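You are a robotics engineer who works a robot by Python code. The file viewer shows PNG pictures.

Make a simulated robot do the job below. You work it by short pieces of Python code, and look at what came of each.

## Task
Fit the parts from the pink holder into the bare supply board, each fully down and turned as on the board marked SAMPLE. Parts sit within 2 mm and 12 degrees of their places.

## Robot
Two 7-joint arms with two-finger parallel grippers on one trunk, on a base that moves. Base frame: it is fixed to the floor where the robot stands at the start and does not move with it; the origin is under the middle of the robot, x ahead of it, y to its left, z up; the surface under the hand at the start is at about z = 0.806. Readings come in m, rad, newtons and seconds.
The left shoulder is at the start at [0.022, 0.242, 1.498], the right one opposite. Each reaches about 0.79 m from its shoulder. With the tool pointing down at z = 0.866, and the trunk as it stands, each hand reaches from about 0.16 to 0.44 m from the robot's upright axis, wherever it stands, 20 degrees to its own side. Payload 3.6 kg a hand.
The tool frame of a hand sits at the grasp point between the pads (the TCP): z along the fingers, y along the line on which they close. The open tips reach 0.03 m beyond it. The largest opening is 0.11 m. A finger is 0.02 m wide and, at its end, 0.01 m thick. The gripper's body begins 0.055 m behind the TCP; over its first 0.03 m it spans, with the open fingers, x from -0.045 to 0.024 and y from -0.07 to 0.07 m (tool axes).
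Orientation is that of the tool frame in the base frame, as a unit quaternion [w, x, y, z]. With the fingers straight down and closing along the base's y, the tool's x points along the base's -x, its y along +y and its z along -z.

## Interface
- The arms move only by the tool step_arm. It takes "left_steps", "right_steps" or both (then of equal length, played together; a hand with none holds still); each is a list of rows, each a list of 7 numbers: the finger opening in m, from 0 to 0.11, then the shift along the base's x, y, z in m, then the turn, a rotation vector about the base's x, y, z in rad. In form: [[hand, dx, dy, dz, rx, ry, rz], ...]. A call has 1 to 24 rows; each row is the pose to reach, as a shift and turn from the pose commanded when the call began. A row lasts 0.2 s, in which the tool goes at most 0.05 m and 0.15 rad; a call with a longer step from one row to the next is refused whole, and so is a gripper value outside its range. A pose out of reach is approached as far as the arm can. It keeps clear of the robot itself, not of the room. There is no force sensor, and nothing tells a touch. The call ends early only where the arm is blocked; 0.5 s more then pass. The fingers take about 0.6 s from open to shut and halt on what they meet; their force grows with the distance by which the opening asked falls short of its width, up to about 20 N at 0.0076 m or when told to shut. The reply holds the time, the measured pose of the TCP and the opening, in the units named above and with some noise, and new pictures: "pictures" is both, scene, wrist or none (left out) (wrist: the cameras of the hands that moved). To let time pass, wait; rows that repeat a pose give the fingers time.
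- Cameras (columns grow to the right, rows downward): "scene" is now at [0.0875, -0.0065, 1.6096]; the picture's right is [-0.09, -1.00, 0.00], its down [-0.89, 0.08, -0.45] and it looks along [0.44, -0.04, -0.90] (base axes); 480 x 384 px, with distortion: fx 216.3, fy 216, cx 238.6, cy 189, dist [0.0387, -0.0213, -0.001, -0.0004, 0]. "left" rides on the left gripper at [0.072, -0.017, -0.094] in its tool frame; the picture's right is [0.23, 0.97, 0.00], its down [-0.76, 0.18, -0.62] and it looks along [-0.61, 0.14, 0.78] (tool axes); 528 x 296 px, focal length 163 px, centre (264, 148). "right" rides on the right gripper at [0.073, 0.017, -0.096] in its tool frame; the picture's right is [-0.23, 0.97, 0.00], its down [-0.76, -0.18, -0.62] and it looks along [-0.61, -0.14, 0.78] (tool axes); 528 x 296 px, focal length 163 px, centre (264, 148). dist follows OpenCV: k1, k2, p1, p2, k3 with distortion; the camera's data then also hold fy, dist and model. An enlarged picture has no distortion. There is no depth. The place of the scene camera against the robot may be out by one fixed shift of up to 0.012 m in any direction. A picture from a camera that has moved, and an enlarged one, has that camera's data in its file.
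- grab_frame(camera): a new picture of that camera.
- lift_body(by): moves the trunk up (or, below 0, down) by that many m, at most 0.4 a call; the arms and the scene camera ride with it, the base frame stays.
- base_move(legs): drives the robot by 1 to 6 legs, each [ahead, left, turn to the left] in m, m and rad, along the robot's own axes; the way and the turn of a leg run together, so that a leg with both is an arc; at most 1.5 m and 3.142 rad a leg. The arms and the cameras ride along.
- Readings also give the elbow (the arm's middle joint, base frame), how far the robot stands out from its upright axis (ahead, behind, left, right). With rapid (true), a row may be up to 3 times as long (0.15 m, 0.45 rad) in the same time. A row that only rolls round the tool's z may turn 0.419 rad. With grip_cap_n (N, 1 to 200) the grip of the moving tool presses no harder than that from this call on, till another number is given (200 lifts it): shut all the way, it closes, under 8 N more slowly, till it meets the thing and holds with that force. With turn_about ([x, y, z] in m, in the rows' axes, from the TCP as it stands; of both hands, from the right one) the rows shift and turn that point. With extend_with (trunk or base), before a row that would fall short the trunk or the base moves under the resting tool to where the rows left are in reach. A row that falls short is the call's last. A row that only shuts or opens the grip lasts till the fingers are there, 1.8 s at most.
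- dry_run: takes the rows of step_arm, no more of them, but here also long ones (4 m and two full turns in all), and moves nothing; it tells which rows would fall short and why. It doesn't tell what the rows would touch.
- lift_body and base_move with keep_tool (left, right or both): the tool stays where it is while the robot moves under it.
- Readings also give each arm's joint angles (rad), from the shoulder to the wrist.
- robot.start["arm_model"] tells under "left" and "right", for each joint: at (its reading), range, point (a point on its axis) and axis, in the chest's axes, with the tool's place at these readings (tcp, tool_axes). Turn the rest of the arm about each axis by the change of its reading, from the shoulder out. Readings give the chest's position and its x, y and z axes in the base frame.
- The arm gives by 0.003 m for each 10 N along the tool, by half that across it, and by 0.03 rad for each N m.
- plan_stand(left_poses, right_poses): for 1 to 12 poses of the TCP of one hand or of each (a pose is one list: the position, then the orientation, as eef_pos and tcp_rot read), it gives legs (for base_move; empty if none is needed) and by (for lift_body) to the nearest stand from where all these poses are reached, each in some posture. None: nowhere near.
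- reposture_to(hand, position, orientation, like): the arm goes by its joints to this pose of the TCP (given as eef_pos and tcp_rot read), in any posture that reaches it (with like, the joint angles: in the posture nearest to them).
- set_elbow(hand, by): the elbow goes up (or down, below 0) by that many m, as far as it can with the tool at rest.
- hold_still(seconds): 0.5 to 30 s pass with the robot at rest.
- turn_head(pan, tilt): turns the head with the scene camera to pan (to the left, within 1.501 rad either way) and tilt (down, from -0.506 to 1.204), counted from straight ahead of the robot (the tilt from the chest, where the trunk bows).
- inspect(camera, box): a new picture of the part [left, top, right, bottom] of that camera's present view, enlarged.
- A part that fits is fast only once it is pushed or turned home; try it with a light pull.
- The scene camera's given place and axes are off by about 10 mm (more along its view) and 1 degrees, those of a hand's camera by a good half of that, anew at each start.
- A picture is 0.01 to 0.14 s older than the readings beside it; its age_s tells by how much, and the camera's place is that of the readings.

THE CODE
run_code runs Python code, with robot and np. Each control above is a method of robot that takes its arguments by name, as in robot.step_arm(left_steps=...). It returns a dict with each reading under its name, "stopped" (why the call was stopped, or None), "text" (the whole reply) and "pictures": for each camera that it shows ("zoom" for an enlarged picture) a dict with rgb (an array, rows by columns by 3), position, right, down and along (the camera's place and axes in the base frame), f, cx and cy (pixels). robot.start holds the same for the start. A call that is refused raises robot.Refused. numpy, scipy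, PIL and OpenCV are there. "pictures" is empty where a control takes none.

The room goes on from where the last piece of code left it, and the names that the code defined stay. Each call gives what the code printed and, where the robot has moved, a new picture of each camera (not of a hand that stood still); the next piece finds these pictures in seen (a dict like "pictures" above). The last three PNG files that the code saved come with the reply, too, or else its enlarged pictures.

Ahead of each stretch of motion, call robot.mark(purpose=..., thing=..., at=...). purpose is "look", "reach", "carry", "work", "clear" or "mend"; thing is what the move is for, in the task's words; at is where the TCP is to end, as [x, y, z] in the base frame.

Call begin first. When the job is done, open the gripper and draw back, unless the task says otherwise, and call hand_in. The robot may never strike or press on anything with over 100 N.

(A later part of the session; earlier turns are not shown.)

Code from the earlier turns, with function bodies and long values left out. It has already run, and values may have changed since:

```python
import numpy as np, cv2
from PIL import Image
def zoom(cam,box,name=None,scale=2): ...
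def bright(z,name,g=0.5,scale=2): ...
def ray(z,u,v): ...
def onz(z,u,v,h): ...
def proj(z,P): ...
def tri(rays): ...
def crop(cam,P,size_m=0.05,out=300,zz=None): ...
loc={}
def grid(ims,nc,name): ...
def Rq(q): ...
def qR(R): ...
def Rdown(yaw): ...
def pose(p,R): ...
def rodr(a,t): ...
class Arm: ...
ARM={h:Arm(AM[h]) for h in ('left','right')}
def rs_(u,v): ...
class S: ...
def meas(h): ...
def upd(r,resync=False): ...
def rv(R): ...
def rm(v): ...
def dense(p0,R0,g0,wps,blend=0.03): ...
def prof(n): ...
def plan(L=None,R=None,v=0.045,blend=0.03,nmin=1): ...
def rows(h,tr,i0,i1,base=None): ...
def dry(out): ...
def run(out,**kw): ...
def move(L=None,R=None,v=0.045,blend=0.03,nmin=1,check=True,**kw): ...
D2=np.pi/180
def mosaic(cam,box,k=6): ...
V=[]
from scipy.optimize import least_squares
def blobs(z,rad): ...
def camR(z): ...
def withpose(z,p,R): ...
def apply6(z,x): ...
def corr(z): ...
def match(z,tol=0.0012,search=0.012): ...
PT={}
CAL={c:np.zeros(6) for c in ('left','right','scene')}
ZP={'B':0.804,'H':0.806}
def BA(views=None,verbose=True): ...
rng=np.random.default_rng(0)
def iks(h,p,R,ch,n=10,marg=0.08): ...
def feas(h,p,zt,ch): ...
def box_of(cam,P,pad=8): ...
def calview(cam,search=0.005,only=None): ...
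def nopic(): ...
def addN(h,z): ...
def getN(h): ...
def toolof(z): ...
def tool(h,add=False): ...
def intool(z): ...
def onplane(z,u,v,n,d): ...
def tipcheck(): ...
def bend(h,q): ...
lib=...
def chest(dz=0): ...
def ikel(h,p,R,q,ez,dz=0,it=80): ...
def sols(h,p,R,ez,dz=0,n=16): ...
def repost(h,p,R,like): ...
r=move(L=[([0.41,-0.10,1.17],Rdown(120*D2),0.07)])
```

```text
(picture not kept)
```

```python
lib=r'''
def pnp(z,obs=None,ret=False):
    obs=obs or z['obs'];X=np.array([PT[n] for n in obs]);uv=np.array(list(obs.values()))
    s=least_squares(lambda x:(proj(apply6(z,x),X)-uv).ravel(),np.zeros(6),x_scale=1e-3,loss='soft_l1',f_scale=0.5)
    o=apply6(z,s.x); o['rms']=np.sqrt(np.mean(s.fun**2)); return o
def BA(views=None,verbose=True,sig=(0.00006,0.0001),zprior=(0.806,0.01),fingers=True):
    vs=[v for v in (views or V) if len(v.get('obs',{}))>=6]
    names=list(PT);ni={n:i for i,n in enumerate(names)};isH=np.array([n[0]=='h' for n in names])
    cams=['left','right','scene'];nv=len(vs);N=len(names)
    x0=np.r_[np.concatenate([CAL[c] for c in cams]),ZP['B'],ZP['H'],ODO,np.array([PT[n][:2] for n in names]).ravel(),np.zeros(6*nv)]
    o1=23;o2=o1+2*N
    dat=[(cams.index(v['cam']),v['position'],camR(v),np.array([ni[n] for n in v['obs']]),np.array(list(v['obs'].values())),v['f'],np.array([v['cx'],v['cy']]),v['t']<4) for v in vs]
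    sc=np.r_[[.006]*3,[.008]*3,[.006]*3,[.008]*3,[.012]*3,[.015]*3]; sv=np.r_[[sig[0]]*3,[sig[1]]*3]
    def fv(x,k,X):
        c,p,R,ix,uv,F,cc,old=dat[k]
        e=x[o2+6*k:o2+6*k+6];a=x[6*c:6*c+6]
        pp=p+R@a[:3]+e[:3];RR=rodv(e[3:])@R@rodv(a[3:])
        if old:
            Q=rodv([0,0,x[22]]);pp=Q@pp+[x[20],x[21],0];RR=Q@RR
        Y=(X[ix]-pp)@RR; return ((Y[:,:2]/Y[:,2:]*F+cc-uv)/(0.15*max(1,np.sqrt(F/np.median(Y[:,2])/3000)))).ravel()
    def f(x):
        X=np.c_[x[o1:o2].reshape(-1,2),np.where(isH,x[19],x[18])]
        r=[fv(x,k,X) for k in range(nv)]
        r+= [x[:18]/sc,(x[o2:].reshape(-1,6)/sv).ravel(),[(x[19]-zprior[0])/zprior[1]],(x[o1:o2]-x0[o1:o2])/0.05,x[20:23]/0.01]
        return np.concatenate(r)
    x=x0.copy(); nobs=sum(2*len(d[3]) for d in dat)
    for it in range(4):
        r=f(x);J=np.empty((len(r),len(x)))
        for i in range(len(x)):
            xx=x.copy();xx[i]+=1e-6;J[:,i]=(f(xx)-r)/1e-6
        w=np.ones(len(r))
        if it>1: w[:nobs]=1/np.sqrt(1+(r[:nobs]/2.5)**2)
        Hh=(J*w[:,None]).T@(J*w[:,None]); x=x-np.linalg.solve(Hh,J.T@(r*w*w))
    r=f(x);sd=np.sqrt(np.diag(np.linalg.inv(Hh)))
    for i,c in enumerate(cams): CAL[c]=x[6*i:6*i+6]
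    ZP['B'],ZP['H']=x[18:20]; ODO[:]=x[20:23]
    for i,n in enumerate(names): PT[n]=np.r_[x[o1+2*i:o1+2*i+2],x[19] if isH[i] else x[18]]
    if verbose:
        for i,c in enumerate(cams): print(c,(CAL[c]*1e3).round(2),'sd',(sd[6*i:6*i+6]*1e3).round(2))
        print('z',x[18:20].round(5),(sd[18:20]*1e3).round(2),'J7',PT['J7_0'].round(5),'odo',(ODO*1e3).round(2))
        o=0
        for k,d in enumerate(dat):
            n=2*len(d[3]); 
            if verbose>1 or k>=nv-4: print(k,cams[d[0]],n//2,'rms %.2f'%(0.15*np.sqrt(np.mean(r[o:o+n]**2))),(x[o2+6*k:o2+6*k+6]*1e3).round(2))
            o+=n
def rodv(v):
    v=np.asarray(v,float);t=np.sqrt(v@v)
    return np.eye(3) if t<1e-14 else rodr(v/t,t)
'''
open('lib5.py','w').write(lib);exec(lib)
ODO=np.zeros(3)
BA(verbose=2,zprior=(0.806,0.001)); tipcheck()
for v in V:
    c=corr(v);o=pnp(c);print(v['cam'],round(o['rms'],3),((o['position']-c['position'])*1e3).round(2),(rv(camR(o)@camR(c).T)*1e3).round(2))
nopic()
```

```text
left [ -0.02 -13.24  -7.4  -15.83   0.72  -0.74] sd [0.11 0.61 0.76 0.16 0.18 0.16]
right [  0.89  -7.85   0.16  -1.52  -0.26 -11.65] sd [0.13 0.61 0.76 0.19 0.22 0.2 ]
scene [-10.69  10.4    7.95  -5.91  -5.55   3.88] sd [0.3  0.57 0.88 0.43 0.33 0.19]
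z [0.80386 0.80627] [0.97 0.97] J7 [ 0.37947 -0.10068  0.80386] odo [ 0.06 -1.07  0.41]
0 left 83 rms 0.06 [-0.05 -0.14  0.04 -0.29  0.05 -0.66]
1 right 53 rms 0.06 [-0.05 -0.04  0.03 -0.02  0.04  0.46]
2 scene 83 rms 0.10 [ 0.03  0.06 -0.    0.15 -0.06 -0.02]
3 left 20 rms 0.08 [ 0.11  0.05  0.05  0.02 -0.14  0.11]
4 scene 83 rms 0.09 [ 0.02  0.07  0.03  0.14 -0.05 -0.02]
5 right 53 rms 0.06 [-0.05  0.   -0.01 -0.03  0.05  0.44]
6 left 46 rms 0.12 [-0.23  0.14 -0.03  0.25  0.19  0.04]
7 scene 75 rms 0.10 [-0.06 -0.12 -0.03 -0.28  0.14  0.03]
8 left 60 rms 0.10 [ 0.3  -0.13 -0.06 -0.15 -0.37  0.51]
9 right 73 rms 0.15 [-0.01  0.11 -0.02  0.1   0.03 -0.89]
left 0 [ 9.63 -1.28 37.27] 0.06
left 1 [-9.24 -1.2  37.13] 0.01
[ 0.0856 -0.0209 -0.0919]
right 0 [10.82 -1.54 37.37] 0.23
right 1 [-7.78 -1.44 37.55] 0.09
[ 0.0778  0.0176 -0.0906]
left 0.045 [ 0.03 -0.94 -0.02] [-0.62  0.11 -0.39]
right 0.05 [-0.27 -0.91 -0.02] [-0.1  -0.86  0.96]
scene 0.094 [ 0.22 -0.25 -0.06] [-0.58  0.06  0.05]
left 0.054 [-0.06 -1.22  0.72] [1.44 0.02 0.53]
scene 0.089 [ 0.54 -0.37  0.23] [-0.48  0.53  0.12]
right 0.046 [-0.28 -0.83 -0.04] [-0.2  -0.87  0.93]
left 0.05 [-0.6  -0.09  0.61] [ 1.63 -0.27  0.59]
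scene 0.091 [-0.98 -1.06 -0.42] [ 0.78 -1.06  0.37]
left 0.057 [ 0.14 -0.69 -0.08] [ 0.93 -0.68  1.01]
right 0.073 [-0.68  0.06 -0.36] [ 0.44 -0.71 -1.72]
at 15 s; pictures: a.png
```

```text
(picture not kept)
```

```python
robot.mark(purpose='reach',thing='heat sink lying on the supply board',at=[0.41,-0.10,0.95])
r=robot.lift_body(by=-0.22);upd(r,True);print(r['text'])
for h in ('left','right'): tool(h,True)
vL=calview('left',0.005);vR=calview('right',0.005);vS=calview('scene',0.005)
BA(zprior=(0.806,0.001),sig=(0.0003,0.0007)); tipcheck()
Image.fromarray(vL['rgb']).save('a.png')
```

```text
t: 17.7
left_eef_pos: [0.4105, -0.1004, 0.9524]
left_tcp_rot: [0.002, 0.502, 0.865, -0.002]
left_grip_width: 0.0701
left_joint angles: [1.414, 0.262, -1.84, 2.112, 1.714, -1.691, 1.471]
left_elbow: [0.5042, 0.167, 1.1963]
right_eef_pos: [0.4712, -0.3511, 1.0289]
right_tcp_rot: [-0.001, -0.608, 0.794, 0.001]
right_grip_width: 0.1101
right_joint angles: [1.342, 0.977, -1.415, 2.211, 2.007, -1.943, 0.443]
right_elbow: [0.316, -0.5958, 1.2204]
trunk travel left (down, up): [-0.392, 0.372]
robot x, y, heading: [0.1353, -0.0919, -0.099]
stands out: [0.435, 0.309, 0.362, 0.55]
chest position: [0.1591, -0.0938, 1.2794]
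chest axes: [[0.9919, -0.1, -0.0782], [0.1003, 0.995, 0.0001], [0.0778, -0.0079, 0.9969]]
head pan, tilt: [-0.086, 1.11]
left 52 offset px [ 0.1 -0.8]
right 33 offset px [3.  0.5]
scene 64 offset px [-0.8  1.4]
left [ -0.05 -12.92  -6.84 -15.3    1.3   -0.77] sd [0.35 0.65 0.82 0.38 0.56 0.63]
right [  0.96  -8.25   0.47  -2.55  -0.96 -10.97] sd [0.31 0.67 0.82 0.51 0.6  0.66]
scene [-10.73   8.61   8.65  -7.74  -5.43   3.97] sd [0.46 0.59 1.   0.53 0.6  0.72]
z [0.8039  0.80631] [0.97 0.97] J7 [ 0.3797  -0.10053  0.8039 ] odo [-0.13 -0.75  0.19]
9 right 73 rms 0.07 [-0.29  0.43 -0.26 -0.26  0.23 -1.06]
10 left 52 rms 0.05 [ 0.28  0.01 -0.8  -0.33 -0.04  1.47]
11 right 33 rms 0.05 [ 0.21 -0.31 -0.13 -0.23 -0.65 -1.68]
12 scene 64 rms 0.08 [ 0.2  -0.29  0.43  0.15  0.56  0.09]
left 0 [ 9.24 -1.31 37.47] 0.06
left 1 [-9.63 -1.22 37.35] 0.01
[ 0.0851 -0.021  -0.0917]
right 0 [10.87 -1.09 37.38] 0.21
right 1 [-7.73 -1.01 37.55] 0.07
[ 0.078   0.0181 -0.0905]
at 18 s; pictures: scene, right, left, a.png
```

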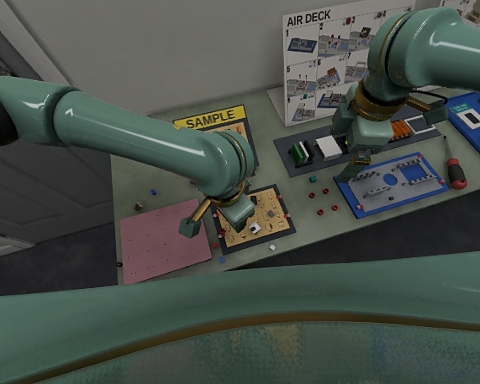

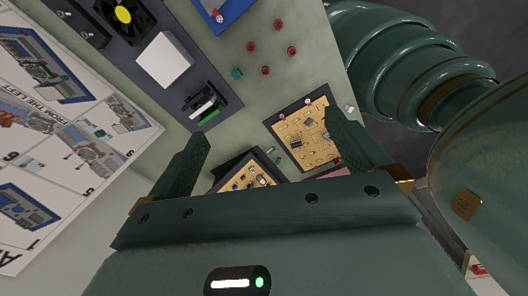

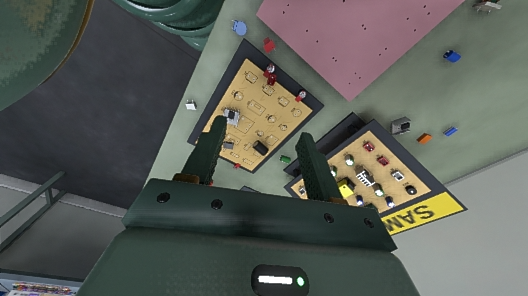

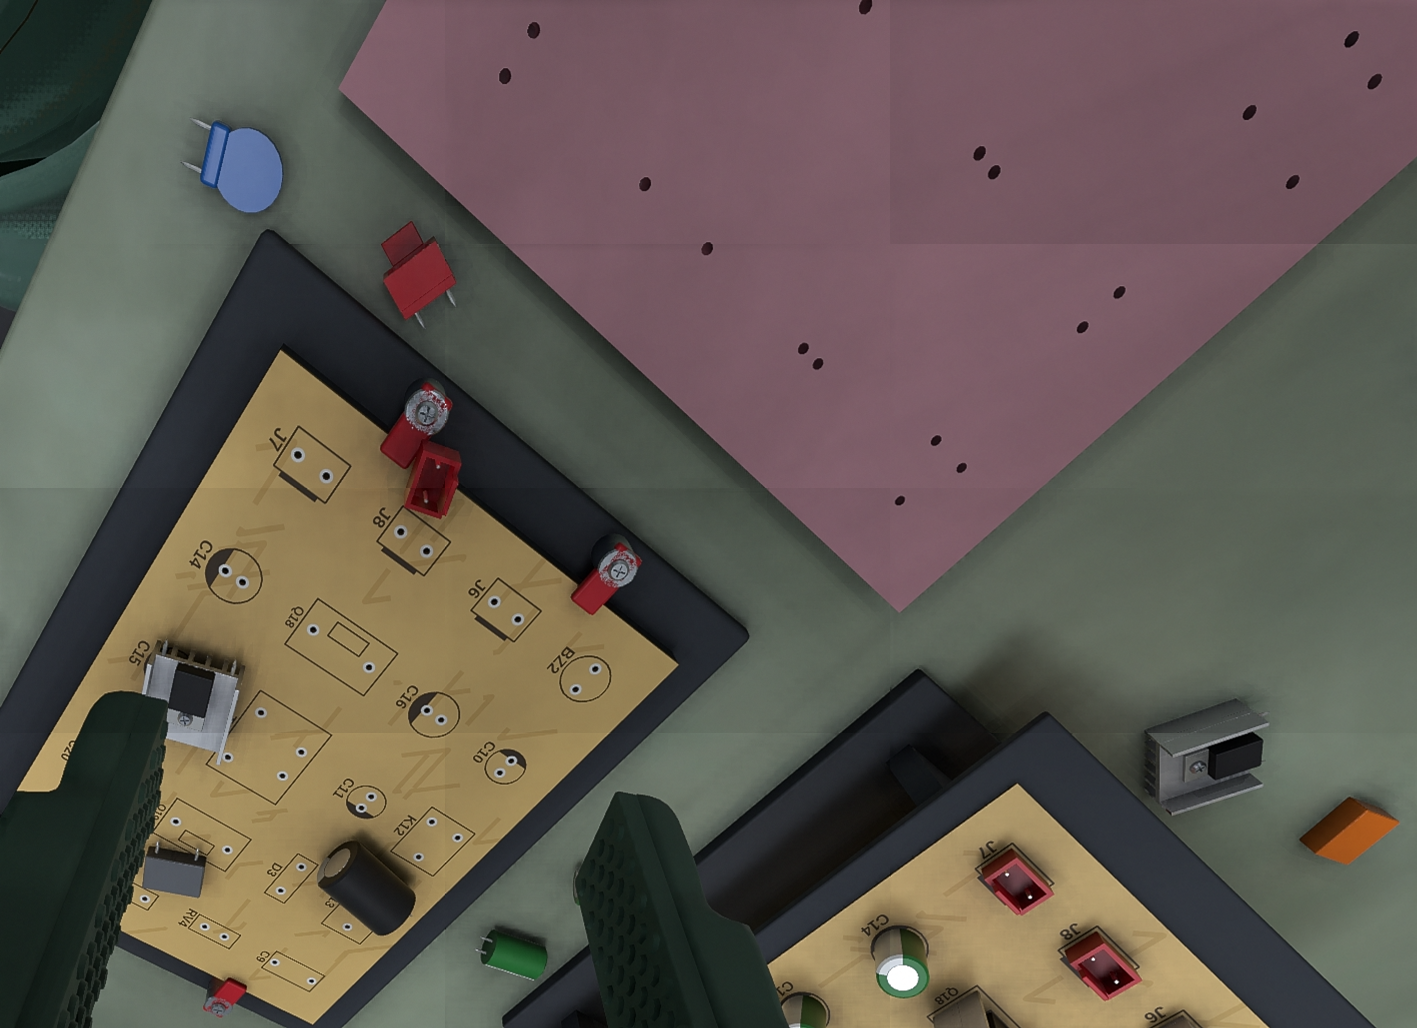

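```python
d=PT['J6_1']-PT['J7_0']; 
# board axes from the pin rows
ang=[]
for a,b in [('J7_0','J7_1'),('Q18_0','Q18_1'),('Q19_0','Q19_1'),('C9_0','C9_1'),('J8_0','J8_1'),('J6_0','J6_1'),('RV4_0','RV4_1'),('F1_0','F1_1')]:
    d=PT[b]-PT[a]; ang.append((np.arctan2(d[1],d[0]),np.linalg.norm(d)))
th=np.average([a for a,b in ang],weights=[b*b for a,b in ang]); print(np.degrees(th),np.degrees([a for a,b in ang]).round(2))
BW=np.array([np.cos(th),np.sin(th),0]);BU=np.array([np.sin(th),-np.cos(th),0]);BO=(PT['J7_0']+PT['J7_1'])/2
def uw(P): return np.array([(P-BO)@BU,(P-BO)@BW])*1e3
for s in ['BZ2','C10','K12','L13','C9','J6','C16','C11','D3','RV4','J8','Q18','T17','Q19','F1','J7','C14','C20','J5']:
    Pp=[PT[n] for n in PT if n.startswith(s+'_')]; print(s,uw(np.mean(Pp,0)).round(2),'pitch',round(np.linalg.norm(Pp[0]-Pp[-1])*1e3,2))
def rect(z,O,ex,ey,x0,x1,y0,y1,s):
    "plane picture: right=ex, up=ey; mm ranges; s px/mm"
    xs=(x0+(np.arange(int((x1-x0)*s))+0.5)/s)*1e-3;ys=(y1-(np.arange(int((y1-y0)*s))+0.5)/s)*1e-3
    X=O+xs[None,:,None]*ex+ys[:,None,None]*ey; uv=(proj(z,X)-0.5).astype(np.float32)
    return cv2.remap(z['rgb'],uv[...,0],uv[...,1],cv2.INTER_CUBIC)
W0=pnp(corr(V[0]));W10=pnp(corr(V[10]))
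Image.fromarray(rect(W0,BO,BU,BW,-40,180,-30,130,6)).save('a.png')
```

```text
6.3793037560055765 [6.31 6.42 6.31 6.43 6.48 6.38 6.37 6.37]
BZ2 [ 1.97 89.89] pitch 7.59
C10 [35.94 90.89] pitch 4.98
K12 [68.23 90.89] pitch 13.9
L13 [113.84  89.91] pitch 0.0
C9 [141.81  86.93] pitch 15.01
J6 [-0.02 59.93] pitch 7.98
C16 [34.94 63.93] pitch 4.98
C11 [69.89 65.94] pitch 4.96
D3 [107.85  63.94] pitch 11.99
RV4 [141.82  55.96] pitch 7.49
J8 [-0.01 29.97] pitch 7.99
Q18 [33.95 31.96] pitch 17.97
T17 [71.91 32.97] pitch 21.24
Q19 [109.87  33.  ] pitch 17.97
F1 [142.84  27.  ] pitch 7.6
J7 [0. 0.] pitch 7.99
C14 [33.96 -1.  ] pitch 5.0
C20 [105.88   0.02] pitch 7.47
J5 [141.85  -1.98] pitch 7.99
at 18 s; pictures: a.png
```

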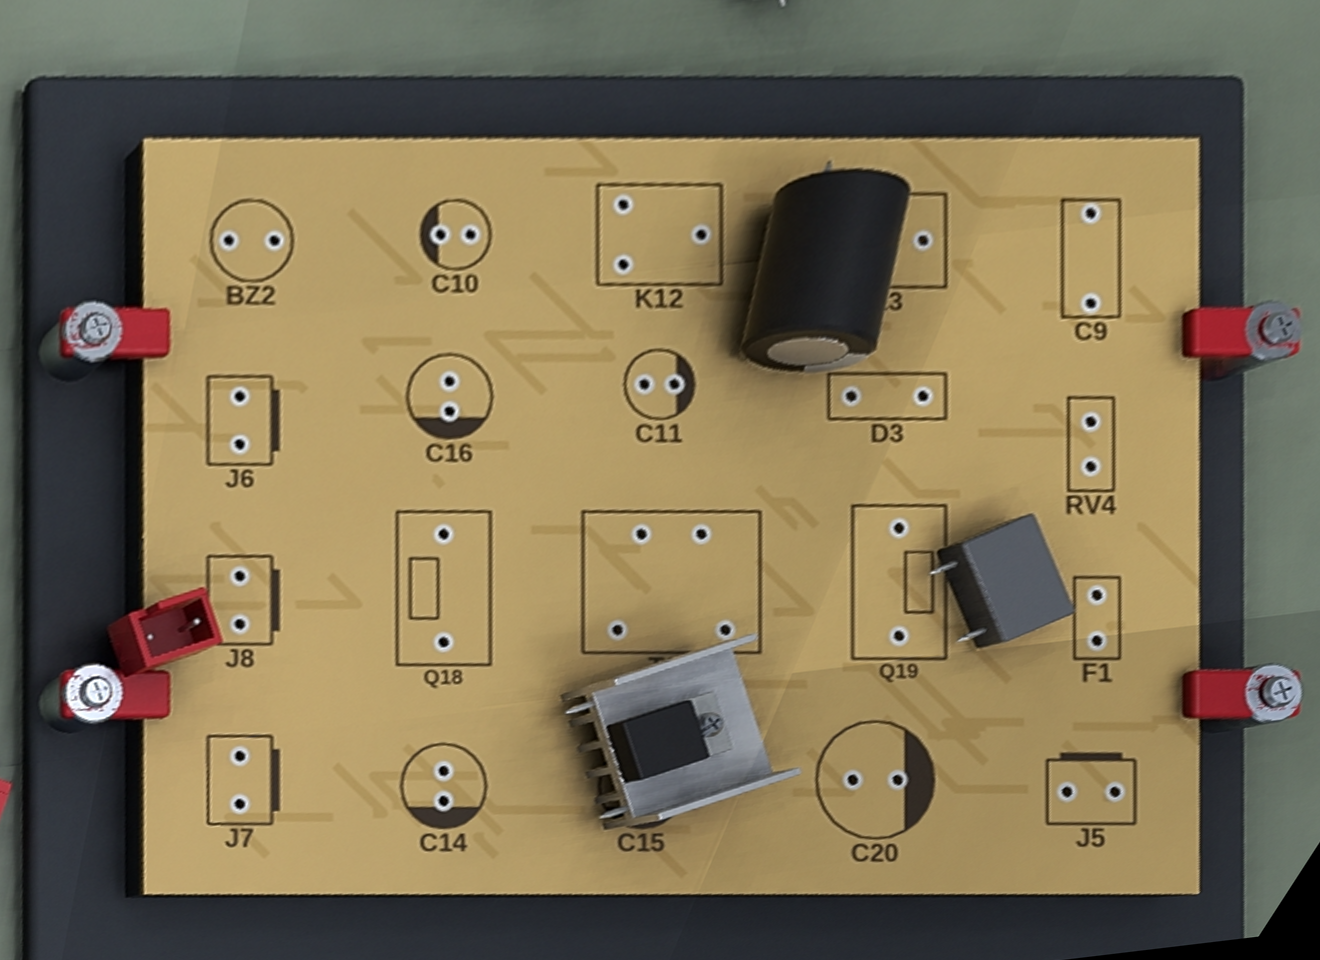

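```python
SITE=dict(BZ2=(2,90),C10=(36,91),K12=(70,91),L13=(108,90),C9=(142,87),J6=(0,60),C16=(35,64),C11=(70,66),D3=(108,64),RV4=(142,56),J8=(0,30),Q18=(34,32),T17=(72,33),Q19=(110,33),F1=(143,27),J7=(0,0),C14=(34,-1),C15=(67,0),C20=(106,0),J5=(142,-2))
cen=np.mean([PT[n] for n in PT if n[0]!='h'],0)
for n in PT: PT[n][:2]=cen[:2]+(PT[n][:2]-cen[:2])*1.00115
BO=(PT['J7_0']+PT['J7_1'])/2
for n in PT:
    if n[0]!='h':
        a=uw(PT[n]); s=np.array(SITE[n.split('_')[0]]); o=a-s
        pitch={'BZ2':7.6,'F1':7.6,'RV4':7.5,'C20':7.5,'C9':15,'C10':5,'C11':5,'C14':5,'C16':5}.get(n.split('_')[0])
        e=np.round(o) if pitch is None else np.where(np.abs(o)>1,np.sign(o)*pitch/2,0)
        if np.abs(e-o).max()>0.08: print(n,o.round(2))
        PT[n]=BO+((s+e)[0]*BU+(s+e)[1]*BW)*1e-3
def fixholder():
    Wv=[]
    for v in V:
        ob={n:u for n,u in v['obs'].items() if n[0]!='h'}
        if len(ob)>=15: Wv.append(pnp(corr(v),ob))
    hn=[n for n in PT if n[0]=='h']; zs=[]
    for n in hn:
        rs=[ray(w,*w['obs'][n]) for w in Wv if n in w['obs']]
        if len(rs)>3: zs.append(tri(rs)[0][2])
    print('holder z',np.mean(zs),np.std(zs),ZP)
fixholder()
lib=r'''
# ---------- part models (mm). origin: centre of the base, z up, x along the pins
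def BOX(x0,x1,y0,y1,z0,z1,w=1): return dict(t='b',lo=np.array([x0,y0,z0],float),hi=np.array([x1,y1,z1],float),w=w)
def CYL(c,a,r,h,w=1,caps=True): return dict(t='c',c=np.array(c,float),a=np.array(a,float),r=r,h=h,w=w,caps=caps)
def LINE(p,q,w=1): return dict(t='l',p=np.array(p,float),q=np.array(q,float),w=w)
def RING(c,a,r,w=1): return dict(t='r',c=np.array(c,float),a=np.array(a,float),r=r,w=w)
def PINS(pitch,L=4.0,r=0.45): return [dict(CYL([s*pitch/2,0,-L+1.2],[0,0,1],r,L-1.2,caps=False),pin=1) for s in (-1,1)]
def perp(a):
    e=np.cross(a,[0.3,0.5,0.81]);e/=np.linalg.norm(e);return e,np.cross(a,e)
def samples(M,cam,step=0.6):
    P=[];T=[];Wt=[]
    def seg(p,q,w):
        L=np.linalg.norm(q-p); n=max(2,int(L/step)); m=min(0.3,0.45/L); t=np.linspace(m,1-m,n)
        P.append(p+np.outer(t,q-p));T.append(np.tile((q-p)/L,(n,1)));Wt.append(np.full(n,w))
    def ring(c,a,r,w):
        e1,e2=perp(a);t=np.linspace(0,2*np.pi,max(8,int(2*np.pi*r/step)),endpoint=False)
        P.append(c+r*(np.outer(np.cos(t),e1)+np.outer(np.sin(t),e2)));T.append(-np.outer(np.sin(t),e1)+np.outer(np.cos(t),e2));Wt.append(np.full(len(t),w))
    for m in M:
        if m['w']<=0: continue
        if m['t']=='b':
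            B=np.array([m['lo'],m['hi']])
            for k in range(3):
                i,j=(k+1)%3,(k+2)%3
                for a in (0,1):
                    for b in (0,1):
                        p=np.zeros(3);p[i]=B[a,i];p[j]=B[b,j];q=p.copy();p[k]=B[0,k];q[k]=B[1,k];seg(p,q,m['w'])
        elif m['t']=='c':
            if m['caps']: ring(m['c'],m['a'],m['r'],m['w']);ring(m['c']+m['a']*m['h'],m['a'],m['r'],m['w'])
            d=cam-m['c'];d=d-m['a']*(d@m['a']);D=np.linalg.norm(d)
            if D>m['r']*1.05:
                d/=D;e=np.cross(m['a'],d);c=m['r']/D;s=np.sqrt(1-c*c)
                for sg in (-1,1):
                    p=m['c']+m['r']*(c*d+sg*s*e);seg(p,p+m['a']*m['h'],m['w'])
        elif m['t']=='l': seg(m['p'],m['q'],m['w'])
        elif m['t']=='r': ring(m['c'],m['a'],m['r'],m['w'])
    return np.vstack(P),np.vstack(T),np.concatenate(Wt)
def hit(m,P,cam,eps=0.04):
    d=cam-P
    with np.errstate(all='ignore'):
        if m['t']=='b':
            d=np.where(np.abs(d)<1e-9,1e-9,d);t1=(m['lo']+eps-P)/d;t2=(m['hi']-eps-P)/d
            a=np.minimum(t1,t2).max(1);b=np.maximum(t1,t2).min(1)
        elif m['t']=='c':
            o=P-m['c'];oz=o@m['a'];dz=d@m['a'];dz=np.where(np.abs(dz)<1e-9,1e-9,dz);o=o-np.outer(oz,m['a']);dd=d-np.outer(dz,m['a'])
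            A=(dd*dd).sum(1);B=(o*dd).sum(1);C=(o*o).sum(1)-(m['r']-eps)**2;q=B*B-A*C;s=np.sqrt(np.maximum(q,0))
            t1=(eps-oz)/dz;t2=(m['h']-eps-oz)/dz
            a=np.maximum((-B-s)/A,np.minimum(t1,t2));b=np.where(q>0,np.minimum((-B+s)/A,np.maximum(t1,t2)),-1)
        else: return np.zeros(len(P),bool)
    return (b>a)&(b>0)&(a<1)
def visible(M,T,z,occ=(),step=0.6):
    p,R=T;cam=R.T@(z['position']-p)*1e3;P,Tn,Wt=samples(M,cam,step);ok=np.ones(len(P),bool)
    for m in M: ok&=~hit(m,P,cam)
    Pw=p+P@R.T*1e-3
    for Mo,(po,Ro) in occ:
        Po=(Pw-po)@Ro*1e3;co=Ro.T@(z['position']-po)*1e3
        for m in Mo: ok&=~hit(m,Po,co)
    uv=proj(z,Pw);H,W=z['rgb'].shape[:2];ok&=(uv[:,0]>4)&(uv[:,0]<W-4)&(uv[:,1]>4)&(uv[:,1]<H-4)
    return P,Tn,Wt,ok
def feat(z):
    if 'ft' not in z: z['ft']=cv2.GaussianBlur(((z['rgb'].astype(np.float32)+6)/255)**0.5,(0,0),0.7)
    return z['ft']
def edgesearch(z,uv,n,r):
    s=np.arange(-r-1,r+1.01,0.25);g=0;t=np.c_[-n[:,1],n[:,0]]
    for o in (-1.2,0,1.2):
        X=(uv[:,None]+s[None,:,None]*n[:,None]+o*t[:,None]-0.5).astype(np.float32)
        g=g+cv2.remap(feat(z),X[...,0],X[...,1],cv2.INTER_CUBIC,borderMode=cv2.BORDER_REPLICATE)/3
    G=np.linalg.norm(g[:,4:]-g[:,:-4],axis=2);s=s[2:-2]
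    pk=np.zeros_like(G,bool);pk[:,1:-1]=(G[:,1:-1]>=G[:,:-2])&(G[:,1:-1]>G[:,2:])
    sc=np.where(pk,np.minimum(G,0.12)**0.8*np.exp(-0.5*(s/(0.7*r))**2),0);j=np.clip(sc.argmax(1),1,len(s)-2);i=np.arange(len(uv))
    a,b,c=G[i,j-1],G[i,j],G[i,j+1];off=s[j]+0.25*np.clip(0.5*(a-c)/np.minimum(a-2*b+c,-1e-9),-1,1)
    return off,np.clip((b-0.012)/0.04,0,1)*(sc.max(1)>0)
def fit(model,T,views,dims=None,free=(),dof=None,radii=(1.2,0.8,0.5,0.35,0.3,0.3),occ=(),prior=(3,0.2),extra=None):
    """edge fit. model(dims)->primitives. dof: 6xk basis (part frame: mm, rad). views may carry their own 'occ'."""
    dims=dict(dims or {});dof=np.eye(6) if dof is None else np.array(dof,float);k=dof.shape[1];T0=T;d0=dict(dims)
    def mk(x):
        e=dof@x[:k];dd=dict(d0)
        for i,nm in enumerate(free): dd[nm]=d0[nm]+x[k+i]
        return (T0[0]+T0[1]@e[:3]*1e-3,T0[1]@rodv(e[3:])),dd
    x=np.zeros(k+len(free));pw=np.r_[[1/prior[0] if np.abs(dof[:3,i]).max()>0 and np.abs(dof[3:,i]).max()==0 else 1/prior[1] for i in range(k)],[1/2.]*len(free)]
    for rad in radii:
        T,dims=mk(x);M=model(dims);rows_=[];res=[];ws=[];cnt=[]
        for z in views:
            P,Tn,Wt,ok=visible(M,T,z,z.get('occ',occ))
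            if ok.sum()<3: cnt.append(0);continue
            P,Tn,Wt=P[ok],Tn[ok],Wt[ok];Pw=T[0]+P@T[1].T*1e-3;uv=proj(z,Pw);t=proj(z,Pw+Tn@T[1].T*1e-4)-uv
            pxmm=z['f']/((T[0]-z['position'])@z['along'])*1e-3;tl=np.linalg.norm(t,axis=1);t/=tl[:,None]+1e-12;n=np.c_[-t[:,1],t[:,0]]
            off,q=edgesearch(z,uv,n,max(rad*pxmm,1.2));q=q*Wt*np.clip(tl/(0.1*pxmm),0,1)
            J=np.zeros((len(P),len(x)));cam=T[1].T@(z['position']-T[0])*1e3
            for i in range(len(x)):
                h=1e-4;xx=x.copy();xx[i]+=h;T2,d2=mk(xx);P2=P
                if i>=k:
                    P2=samples(model(d2),cam)[0]
                    if len(P2)!=len(ok):
                        h=-h;xx[i]+=2*h;T2,d2=mk(xx);P2=samples(model(d2),cam)[0]
                    if len(P2)!=len(ok): continue
                    P2=P2[ok]
                J[:,i]=((proj(z,T2[0]+P2@T2[1].T*1e-3)-uv)*n).sum(1)/h
            rows_.append(J);res.append(off);ws.append(q);cnt.append(int((q>0.3).sum()));
        J=np.vstack(rows_);r=np.concatenate(res);w0=np.concatenate(ws)/1.5**2;dx=np.zeros(len(x));c=max(0.5,rad*2.5)
        Ap=np.diag(pw**2);bp=-pw**2*x
        if extra:
            e0=extra(*mk(x));Je=np.stack([(extra(*mk(x+1e-4*np.eye(len(x))[i]))-e0)/1e-4 for i in range(len(x))],1);Ap=Ap+Je.T@Je;bp=bp-Je.T@e0
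        for it in range(6):
            w=w0/(1+((r-J@dx)/c)**2)**(1 if it else 0);Hh=(J*w[:,None]).T@J+Ap;dx=np.linalg.solve(Hh,J.T@(w*r)+bp)
        x=x+dx
    T,dims=mk(x);rr=r-J@dx;S.fit=dict(rms=round(float(np.sqrt((w*rr*rr).sum()/w.sum())),2),inl=round(float((w0*(np.abs(rr)<0.8)).sum()/w0.sum()),2),n=cnt,sd=np.sqrt(np.diag(np.linalg.inv(Hh))).round(3).tolist())
    return T,dims
def cropv(z,P,size=0.04,out=400,gam=0.7):
    uv=proj(z,P);d=(np.asarray(P)-z['position'])@z['along'];s=out/(size*z['f']/d)
    M=np.array([[s,0,out/2-0.5-s*(uv[0]-0.5)],[0,s,out/2-0.5-s*(uv[1]-0.5)]])
    o={k:v for k,v in z.items() if k!='ft'};o.update(rgb=cv2.warpAffine((255*(z['rgb']/255.)**gam).astype(np.uint8),M,(out,out),flags=cv2.INTER_CUBIC),f=z['f']*s,cx=out/2+s*(z['cx']-uv[0]),cy=out/2+s*(z['cy']-uv[1]));return o
def draw(z,M,T,size=0.04,out=400,occ=(),cen=None,pts=(),gam=0.7,label=None):
    o=cropv(z,T[0]+T[1]@np.array([0,0,0.007]) if cen is None else cen,size,out,gam);im=o['rgb'].copy()
    if M:
        P,_,_,ok=visible(M,T,o,z.get('occ',occ),0.9)
        for u in proj(o,T[0]+P[ok]@T[1].T*1e-3)-0.5: cv2.circle(im,(int(round(u[0]*8)),int(round(u[1]*8))),7,(255,255,0),-1,cv2.LINE_AA,3)
    for p in pts:
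        u=proj(o,p)-0.5;cv2.circle(im,(int(round(u[0]*8)),int(round(u[1]*8))),14,(255,0,255),-1,cv2.LINE_AA,3)
    if label: cv2.putText(im,label,(3,14),0,0.5,(0,255,255),1)
    return im
def lying(xy,az,zc,up,h):
    "part lying: body centre at xy, axis height zc, pins toward azimuth az (deg); up: angle (deg) in the part's xy plane that points up"
    zt=-np.array([np.cos(az*D2),np.sin(az*D2),0]);u=np.array([0,0,1.]);a=up*D2;w=np.cross(zt,u)
    x=np.cos(a)*u-np.sin(a)*w;R=np.column_stack([x,np.cross(zt,x),zt]);return np.array([xy[0],xy[1],zc])-zt*h/2*1e-3,R
def descr(T):
    p,R=T;return 'base %s pins az %.1f el %.1f up %.1f'%(p.round(4),np.degrees(np.arctan2(-R[1,2],-R[0,2])),np.degrees(np.arcsin(-R[2,2])),np.degrees(np.arctan2(R[2,1],R[2,0])))
'''
open('lib6.py','w').write(lib);exec(lib)
WV=[pnp(corr(v)) for v in V]; print([round(w['rms'],2) for w in WV])
ims=[]
for n,zc in (('hsB',0.811),('C20',0.813),('D3',0.807),('redA',0.81)):
    for i in (0,1,10,8):
        ims.append(draw(WV[i],None,None,0.05,300,cen=np.r_[loc[n][:2]+[-0.001,-0.003],zc],label=f'{n} {i}'))
grid(ims,4,'a.png')
```

```text
holder z 0.8063300803499502 0.000235970065519624 {'B': 0.8039010618454591, 'H': 0.8063088937209456}
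[0.05, 0.06, 0.1, 0.05, 0.09, 0.05, 0.05, 0.09, 0.06, 0.08, 0.06, 0.05, 0.07]
at 18 s; pictures: a.png
```

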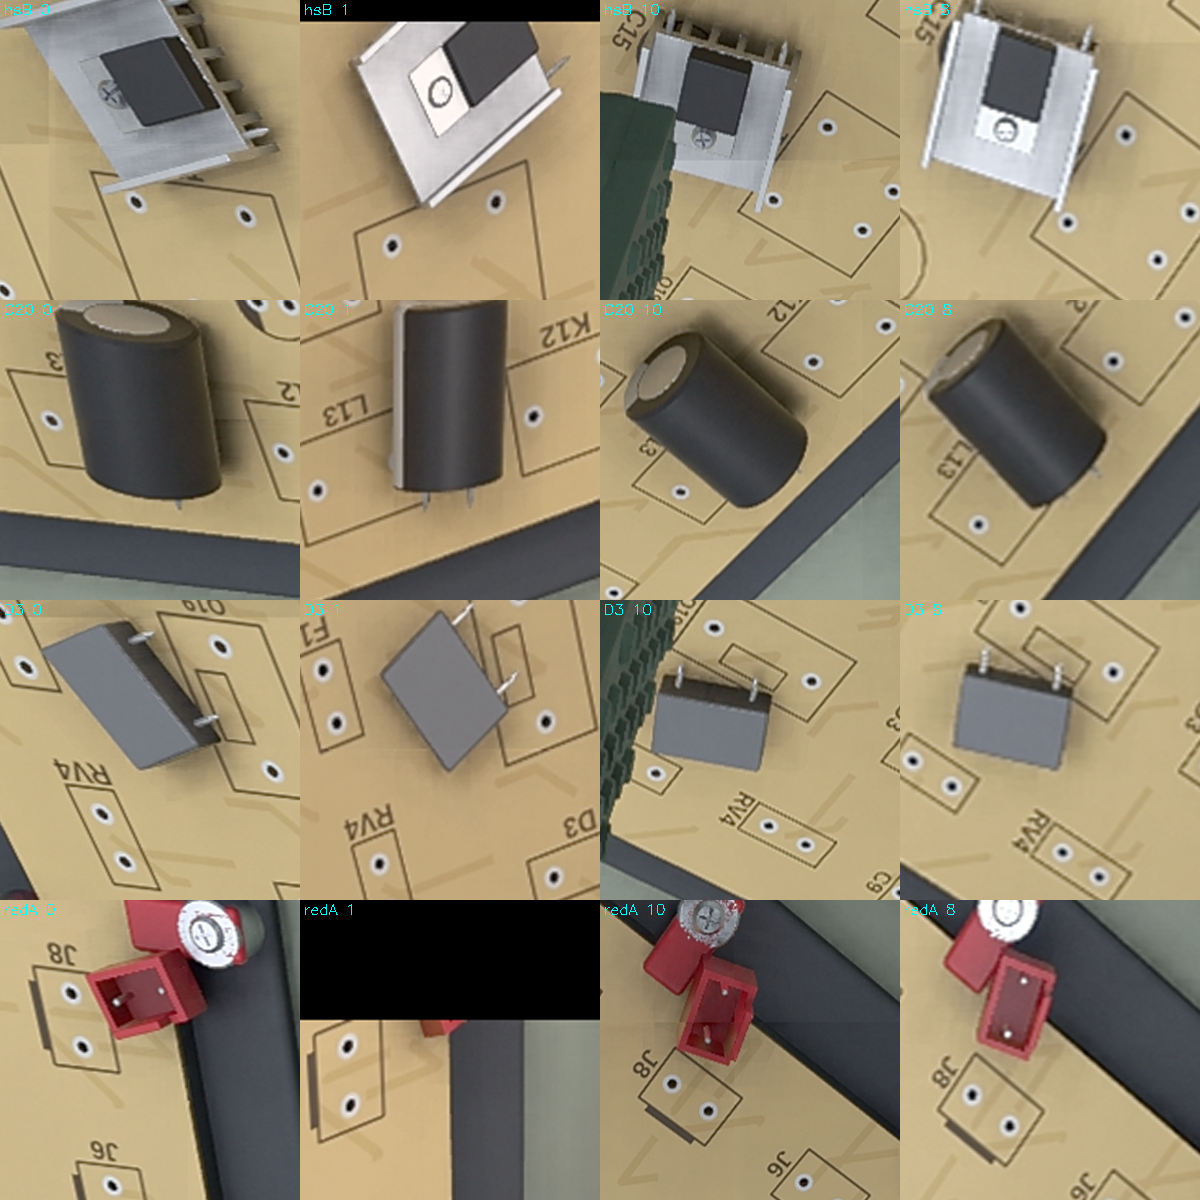

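```python
lib=r'''
def sheet(items,nc,name='a.png',size=0.04,out=400,gam=0.7):
    "items: dicts with z, M, T, cen, occ, pts, label"
    ims=[];S.sheet=[];S.sh=(nc,out)
    for it in items:
        T=it.get('T');cen=it.get('cen',None)
        if cen is None: cen=T[0]+T[1]@np.array([0,0,0.006])
        sz=it.get('size',size)
        ims.append(draw(it['z'],it.get('M'),T,sz,out,it.get('occ',()),cen,it.get('pts',()),it.get('gam',gam),it.get('label')));S.sheet.append(cropv(it['z'],cen,sz,out))
    grid(ims,nc,name)
def clk(x,y):
    nc,out=S.sh;return ray(S.sheet[int(y//out)*nc+int(x//out)],x%out+0.5,y%out+0.5)
def T3(*pts):
    X,e=tri([clk(*p) for p in pts]);print((X*1e3).round(1),np.round(np.array(e)*1e3,2));return X
def Z3(pt,h):
    p,d=clk(*pt);return p+d*(h-p[2])/d[2]
'''
open('lib7.py','w').write(lib);exec(lib)
sheet([dict(z=WV[i],cen=np.r_[loc[n][:2]+[-0.001,-0.003],zc]) for n,zc in (('hsB',0.811),('C20',0.813),('D3',0.807),('redA',0.81)) for i in (0,1,10,8)],4,'x.png',0.05,300)
a=T3((103,190),(760,208),(1060,208),(428,205));b=T3((228,158),(790,92),(1095,70),(558,92));print('hs height',np.linalg.norm(a-b))
c=T3((926,165),(357,62));print('hs width',np.linalg.norm(a-c))
p=T3((267,131),(783,43),(1090,27),(570,57))
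t=T3((112,93),(703,137),(1006,130),(440,91))
a=T3((128,318),(661,373),(959,358));p=T3((179,509),(470,512),(1100,477))
print('D3');a=T3((42,649),(381,676),(653,750),(954,745));b=T3((139,770),(449,771),(761,771),(1060,770));c=T3((104,624),(440,610),(657,695),(961,675));print(np.linalg.norm(a-b),np.linalg.norm(a-c));p=T3((154,634),(472,603),(682,666),(986,648))
print('redA');T3((116,1002),(707,1041),(1007,1035));T3((161,991),(724,993),(1024,981));T3((86,972),(678,1054),(977,1046));T3((117,1039),(727,1065),(1029,1060));T3((153,953),(703,963),(1003,957))
nopic()
```

```text
[ 413.1 -173.2  816.8] [0.42 0.26 0.38 0.26]
[ 403.4 -151.9  817.5] [0.08 0.17 0.04 0.14]
hs height 0.023405411387868887
[ 392.6 -183.   815.5] [0.14 0.14]
hs width 0.022782812313321743
[ 399.3 -148.7  811.4] [0.28 0.37 0.25 0.2 ]
[ 399.  -170.   814.1] [0.14 0.02 0.14 0.03]
[ 462.  -181.1  811. ] [0.13 0.27 0.29]
[ 492.3 -179.6  813.5] [0.18 0.42 0.24]
D3
[ 425.2 -230.5  809.1] [0.17 0.05 0.11 0.07]
[ 440.5 -221.7  809.6] [0.16 0.25 0.29 0.1 ]
[ 418.9 -219.8  809.4] [0.37 0.09 0.3  0.26]
0.0177295212988082 0.012398612993348832
[ 419.4 -214.5  806.7] [0.19 0.2  0.17 0.21]
redA
[406.3 -85.5 814.3] [0.03 0.06 0.03]
[402.9 -78.1 814.7] [0.05 0.16 0.11]
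[403.9 -90.3 813.2] [0.62 0.65 0.17]
[411.4 -85.7 815.1] [0.27 0.33 0.15]
[397.3 -77.5 816.9] [0.41 0.69 0.61]
at 18 s; pictures: x.png, a.png
```

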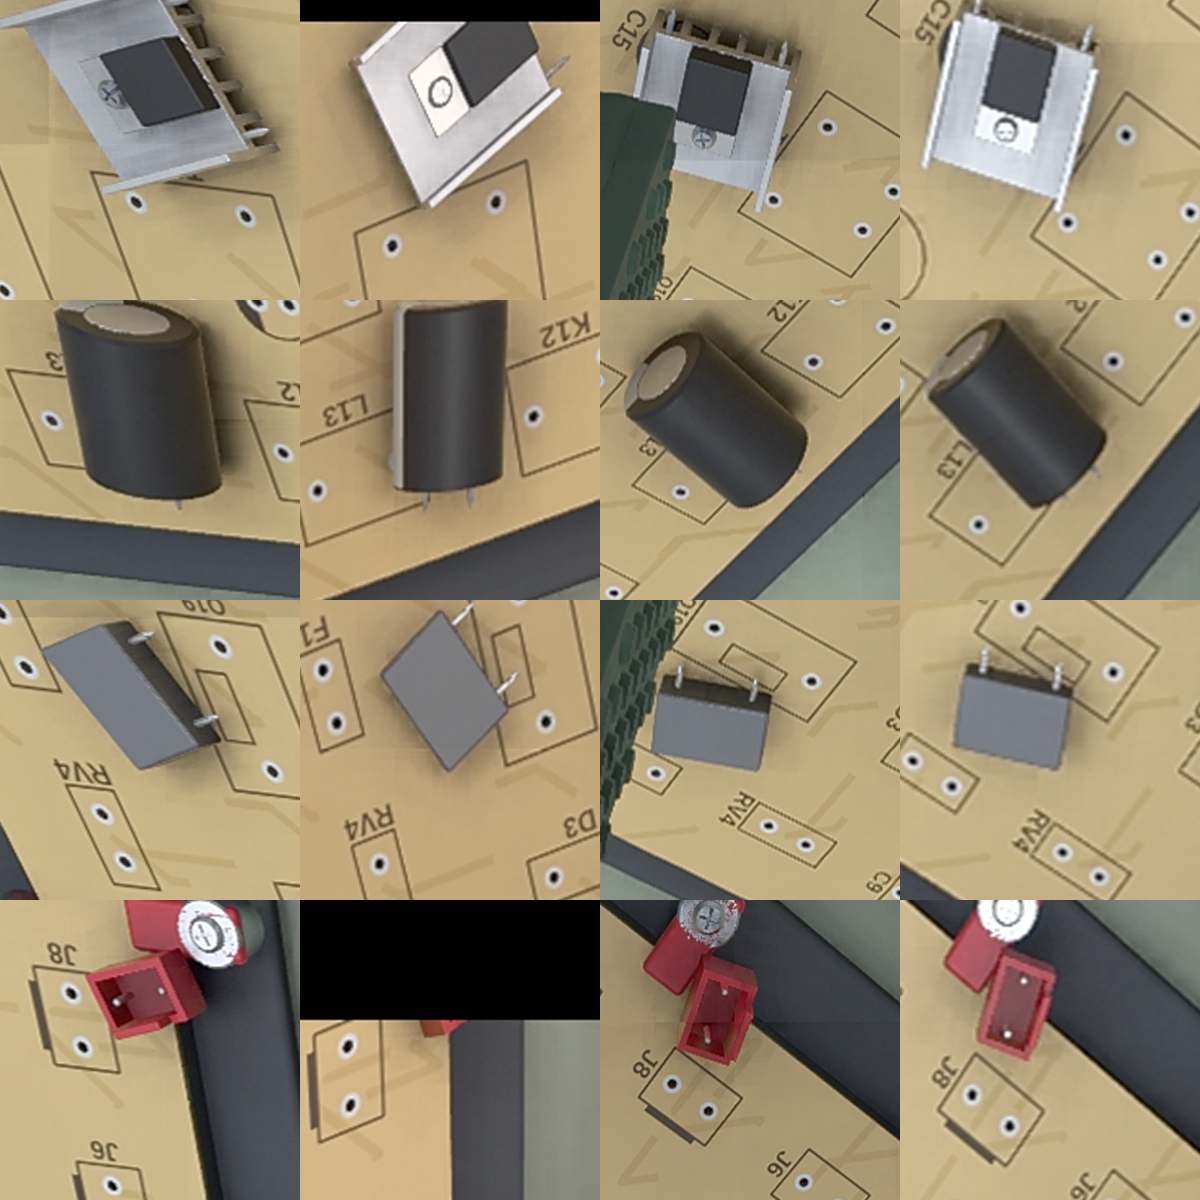

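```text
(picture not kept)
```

```python
lib=r'''
def m_hs(d):
    W,D,H,t,p1=d['W']/2,d['D']/2,d['H'],d['t'],d['p1']
    M=[BOX(-W,-W+t,-D,D,0,H),BOX(W-t,W,-D,D,0,H),BOX(-W+t,W-t,d['p0'],p1,0,H,0.5),BOX(-d['tw'],d['tw'],p1,d['ty'],d['tz0'],d['tz1'])]
    for k in range(1,5):
        x=-W+t/2+k*(2*W-t)/5;M.append(BOX(x-t/2,x+t/2,-D,d['p0'],0,H,0.3))
    return M+PINS(18,d['L'])
def m_cap(d):
    r,H=d['r'],d['H'];a=d['sa']
    M=[CYL([0,0,0],[0,0,1],r,H),RING([0,0,H+0.02],[0,0,1],d['ri'],0.7)]
    for s in (-1,1):
        x,y=(r+0.02)*np.cos(a),s*(r+0.02)*np.sin(a);M.append(LINE([x,y,0.3],[x,y,H-0.3],0.5))
    return M+PINS(d['P'],d['L'])
def m_box(d): return [BOX(-d['W']/2,d['W']/2,-d['D']/2,d['D']/2,0,d['H'])]+PINS(d['P'],d['L'])
def m_con(d):
    W,D,H,t=d['W']/2,d['D']/2,d['H'],d['t']
    M=[BOX(-W,W,-D,D,0,H),BOX(-d['tw'],d['tw'],d['ty0'],d['ty1'],d['tz0'],d['tz1'])]
    for s in (-1,1):
        M+=[LINE([-W+t,s*(D-t),H+.02],[W-t,s*(D-t),H+.02],0.6),LINE([s*(W-t),-D+t,H+.02],[s*(W-t),D-t,H+.02],0.6)]
    return M+PINS(8,d['L'])
'''
open('lib8.py','w').write(lib);exec(lib)
DIM=dict(hs=dict(W=24,D=14,H=24,t=1.0,p0=-0.7,p1=1.0,tw=5,ty=5.5,tz0=2,tz1=12.5,L=4.5),
 big=dict(r=9,H=26,ri=5.5,sa=0.7,P=7.5,L=4.5),d3=dict(W=18,D=6,H=12.5,P=12,L=4.5))
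POSE={}
vs=[WV[i] for i in (0,1,8,9,10,11,12)]
T=lying([0.3985,-0.1675],114,0.8109,90,24)
T,d=fit(m_hs,T,vs,DIM['hs'],radii=(2,1.5,1.2,0.8));T,d=fit(m_hs,T,vs,d,free=['W','D','H','t','p0','p1','tw','ty','tz0','tz1'],radii=(1,0.8,0.6,0.4,0.3,0.3));print(descr(T),{k:round(v,2) for k,v in d.items()},S.fit['rms'],S.fit['inl']);POSE['hsB']=T;DIM['hs']=d
T=lying([0.4755,-0.1815],2,0.8129,180,26)
T,d=fit(m_cap,T,vs,DIM['big'],free=['r','H','ri'],radii=(2,1.5,1.2,0.8,0.5,0.4));print(descr(T),{k:round(v,2) for k,v in d.items()},S.fit['rms'],S.fit['inl']);POSE['C20']=T;DIM['big']=d
T=lying([0.4297,-0.2207],120,0.8068,90,12.5)
T,d=fit(m_box,T,vs,DIM['d3'],free=['W','D','H'],radii=(1.5,1.2,0.8,0.5,0.4));print(descr(T),{k:round(v,2) for k,v in d.items()},S.fit['rms'],S.fit['inl']);POSE['D3']=T;DIM['d3']=d
sheet([dict(z=WV[i],M=m(DIM[k]),T=POSE[n],cen=POSE[n][0]+POSE[n][1][:,2]*0.008) for n,m,k in (('hsB',m_hs,'hs'),('C20',m_cap,'big'),('D3',m_box,'d3')) for i in (0,10,11)],3,'a.png',0.048,400)
```

```text
base [ 0.3928 -0.1563  0.8108] pins az 114.5 el -0.1 up 90.0 {'W': 23.69, 'D': 13.71, 'H': 23.86, 't': 1.05, 'p0': -0.91, 'p1': 1.01, 'tw': 4.9, 'ty': 5.38, 'tz0': 0.3, 'tz1': 11.76, 'L': 4.5} 0.31 0.92
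base [ 0.4874 -0.1826  0.8127] pins az -5.5 el 1.1 up 158.9 {'r': 8.87, 'H': 25.88, 'ri': 5.57, 'sa': 0.7, 'P': 7.5, 'L': 4.5} 0.43 0.85
base [ 0.4266 -0.2151  0.807 ] pins az 119.1 el -0.2 up 90.9 {'W': 17.89, 'D': 5.26, 'H': 12.77, 'P': 12, 'L': 4.5} 0.34 0.93
at 18 s; pictures: a.png
```

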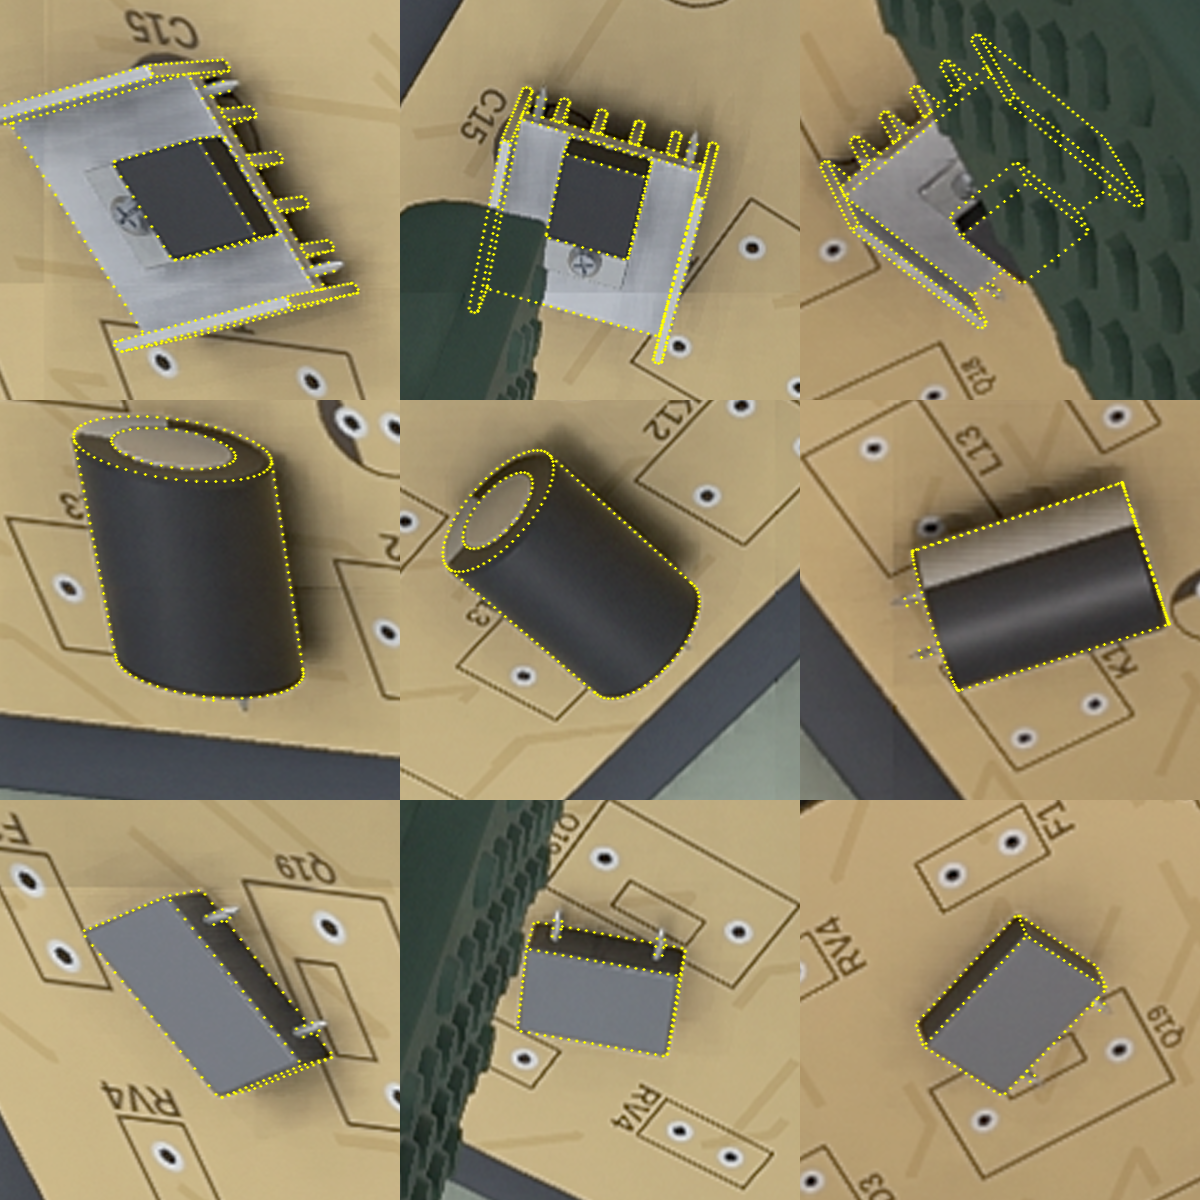

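```python
lib=r'''
TIP={'left':np.array([-0.0002,-0.00127,0.0374]),'right':np.array([0.00155,-0.00105,0.03745])}
def mul(A,B): return A[0]+A[1]@B[0],A[1]@B[1]
def inv(A): return -A[1].T@A[0],A[1].T
def camT(z): return z['position'],camR(z)
def CF(h):
    "camera pose in the fingertip frame"
    t,Q=getN(h);return t+Q@CAL[h][:3]-TIP[h],Q@rodv(CAL[h][3:])
def Fof(z): return mul(camT(z),inv(CF(z['cam'])))
def m_fing(w):
    w=w*500;M=[]
    for s in (-1,1):
        for t,z1,xx in ((10,0,10),(15,-22,10.5)):
            a,b=sorted((s*(w-0.3),s*(w+t)));M.append(BOX(-xx,xx,a,b,-90,z1+0.3,0))
    return M+[BOX(-45,24,-70,70,-125,-85,0)]
def occ_of(z): return (m_fing(S.r[z['cam']+'_grip_width']),Fof(z))
def kin(h):
    g=robot.grab_frame(camera=h)['pictures'][h];g['cam']=h;return corr(g)
def snap(h,P,rad=0.02,holes=True,search=0.003):
    "sharp picture round P; its pose from the holes where enough are seen"
    g=kin(h);uv=proj(g,P);r=rad*g['f']/((P-g['position'])@g['along'])*1.15
    z=corr(mosaic(h,[uv[0]-r,uv[1]-r,uv[0]+r,uv[1]+r]));z['kin']=camT(z);z['nh']=0
    if holes:
        b=box_of(h,list(PT.values()))
        if b is not None:
            if h!='scene': b[3]=min(b[3],215)
            if b[3]>b[1]+10:
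                v=mosaic(h,b);c=corr(v);v['obs']=c['obs']=match(c,search=search)
                if len(v['obs'])>=8:
                    o=pnp(c)
                    if o['rms']<0.4:
                        V.append(v);z=withpose(z,*camT(o));z['nh']=len(v['obs']);z['all']=o
                    if h!='scene':
                        dF=Fof(o)[0]-Fof(c)[0];print(h,'holes',len(v['obs']),'rms %.2f'%o['rms'],'kin err',(dF*1e3).round(2),(rv(camR(o)@camR(c).T)*1e3).round(1))
    if h!='scene': z['occ']=[occ_of(z)]
    return z
def setref(z):
    "tie the commanded pose to the true fingertip pose seen now"
    h=z['cam'];F=Fof(z);S.ref[h]=(F,S.cmd[h])
def tocmd(h,F):
    if h in S.ref and S.ref[h] is not None:
        F0,C0=S.ref[h];R=F[1]@F0[1].T@C0[1]
        return F[0]-R@TIP[h]+(C0[0]+C0[1]@TIP[h]-F0[0]),R
    return F[0]-F[1]@TIP[h],F[1]
def Fcmd(h):
    p,R=S.cmd[h]
    if S.ref.get(h) is not None:
        F0,C0=S.ref[h];return p+R@TIP[h]-(C0[0]+C0[1]@TIP[h]-F0[0]),R@C0[1].T@F0[1]
    return p+R@TIP[h],R
def wp(h,F,g=None,d=(0,0,0)):
    p,R=tocmd(h,(F[0]+np.array(d,float),F[1]));return (p,R,g)
def graspF(T,g,ztip,side=1):
    "vertical grasp of a lying part: the fingers cover its lowest g mm"
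    a=-T[1][:,2];a=np.array([a[0],a[1],0]);a/=np.linalg.norm(a)
    p=T[0]+a*(9.6-g)*1e-3;return np.array([p[0],p[1],ztip]),Rdown(np.arctan2(a[1]*side,a[0]*side))
def mk(purpose,thing,p): robot.mark(purpose=purpose,thing=thing,at=[round(float(a),4) for a in p])
'''
open('lib9.py','w').write(lib);exec(lib)
S.ref={}
ZB=ZP['B']
G=graspF(POSE['hsB'],11,ZB+0.0015)
w=wp('left',G,0.038,(0,0,0.035));mk('reach','heat sink lying on the supply board',w[0])
move(L=[w]);tool('left',True)
z=snap('left',POSE['hsB'][0]+POSE['hsB'][1][:,2]*0.01);setref(z)
T,_=fit(m_hs,POSE['hsB'],[z],DIM['hs'],dof=np.eye(6)[:,[0,2,4]]);print(descr(T),S.fit)
print('F',Fof(z)[0],G[0])
sheet([dict(z=z,M=m_hs(DIM['hs']),T=T,pts=[mul(Fof(z),(np.array([x,y,0]),np.eye(3)))[0] for x in (-.0094,.0094) for y in (-.019,.019)])],1,size=0.075,out=600)
```

```text
left t 18.8 [ 0.394  -0.1575  0.8762] err [-0.5 -0.6 -1.6] mrad [8. 2. 1.] grip 0.0377 q [ 1.23  0.06 -1.9   1.82  1.56 -1.63  1.34]
left holes 35 rms 0.27 kin err [ 0.33 -0.78  0.17] [ 1.2  1.6 -1.4]
base [ 0.3925 -0.1553  0.8108] pins az 114.2 el -0.1 up 90.0 {'rms': 0.68, 'inl': 0.56, 'n': [98], 'sd': [0.071, 0.116, 0.006]}
F [ 0.39278351 -0.15731794  0.83941831] [ 0.39339908 -0.15761181  0.80540106]
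at 19 s; pictures: scene, left, a.png
```

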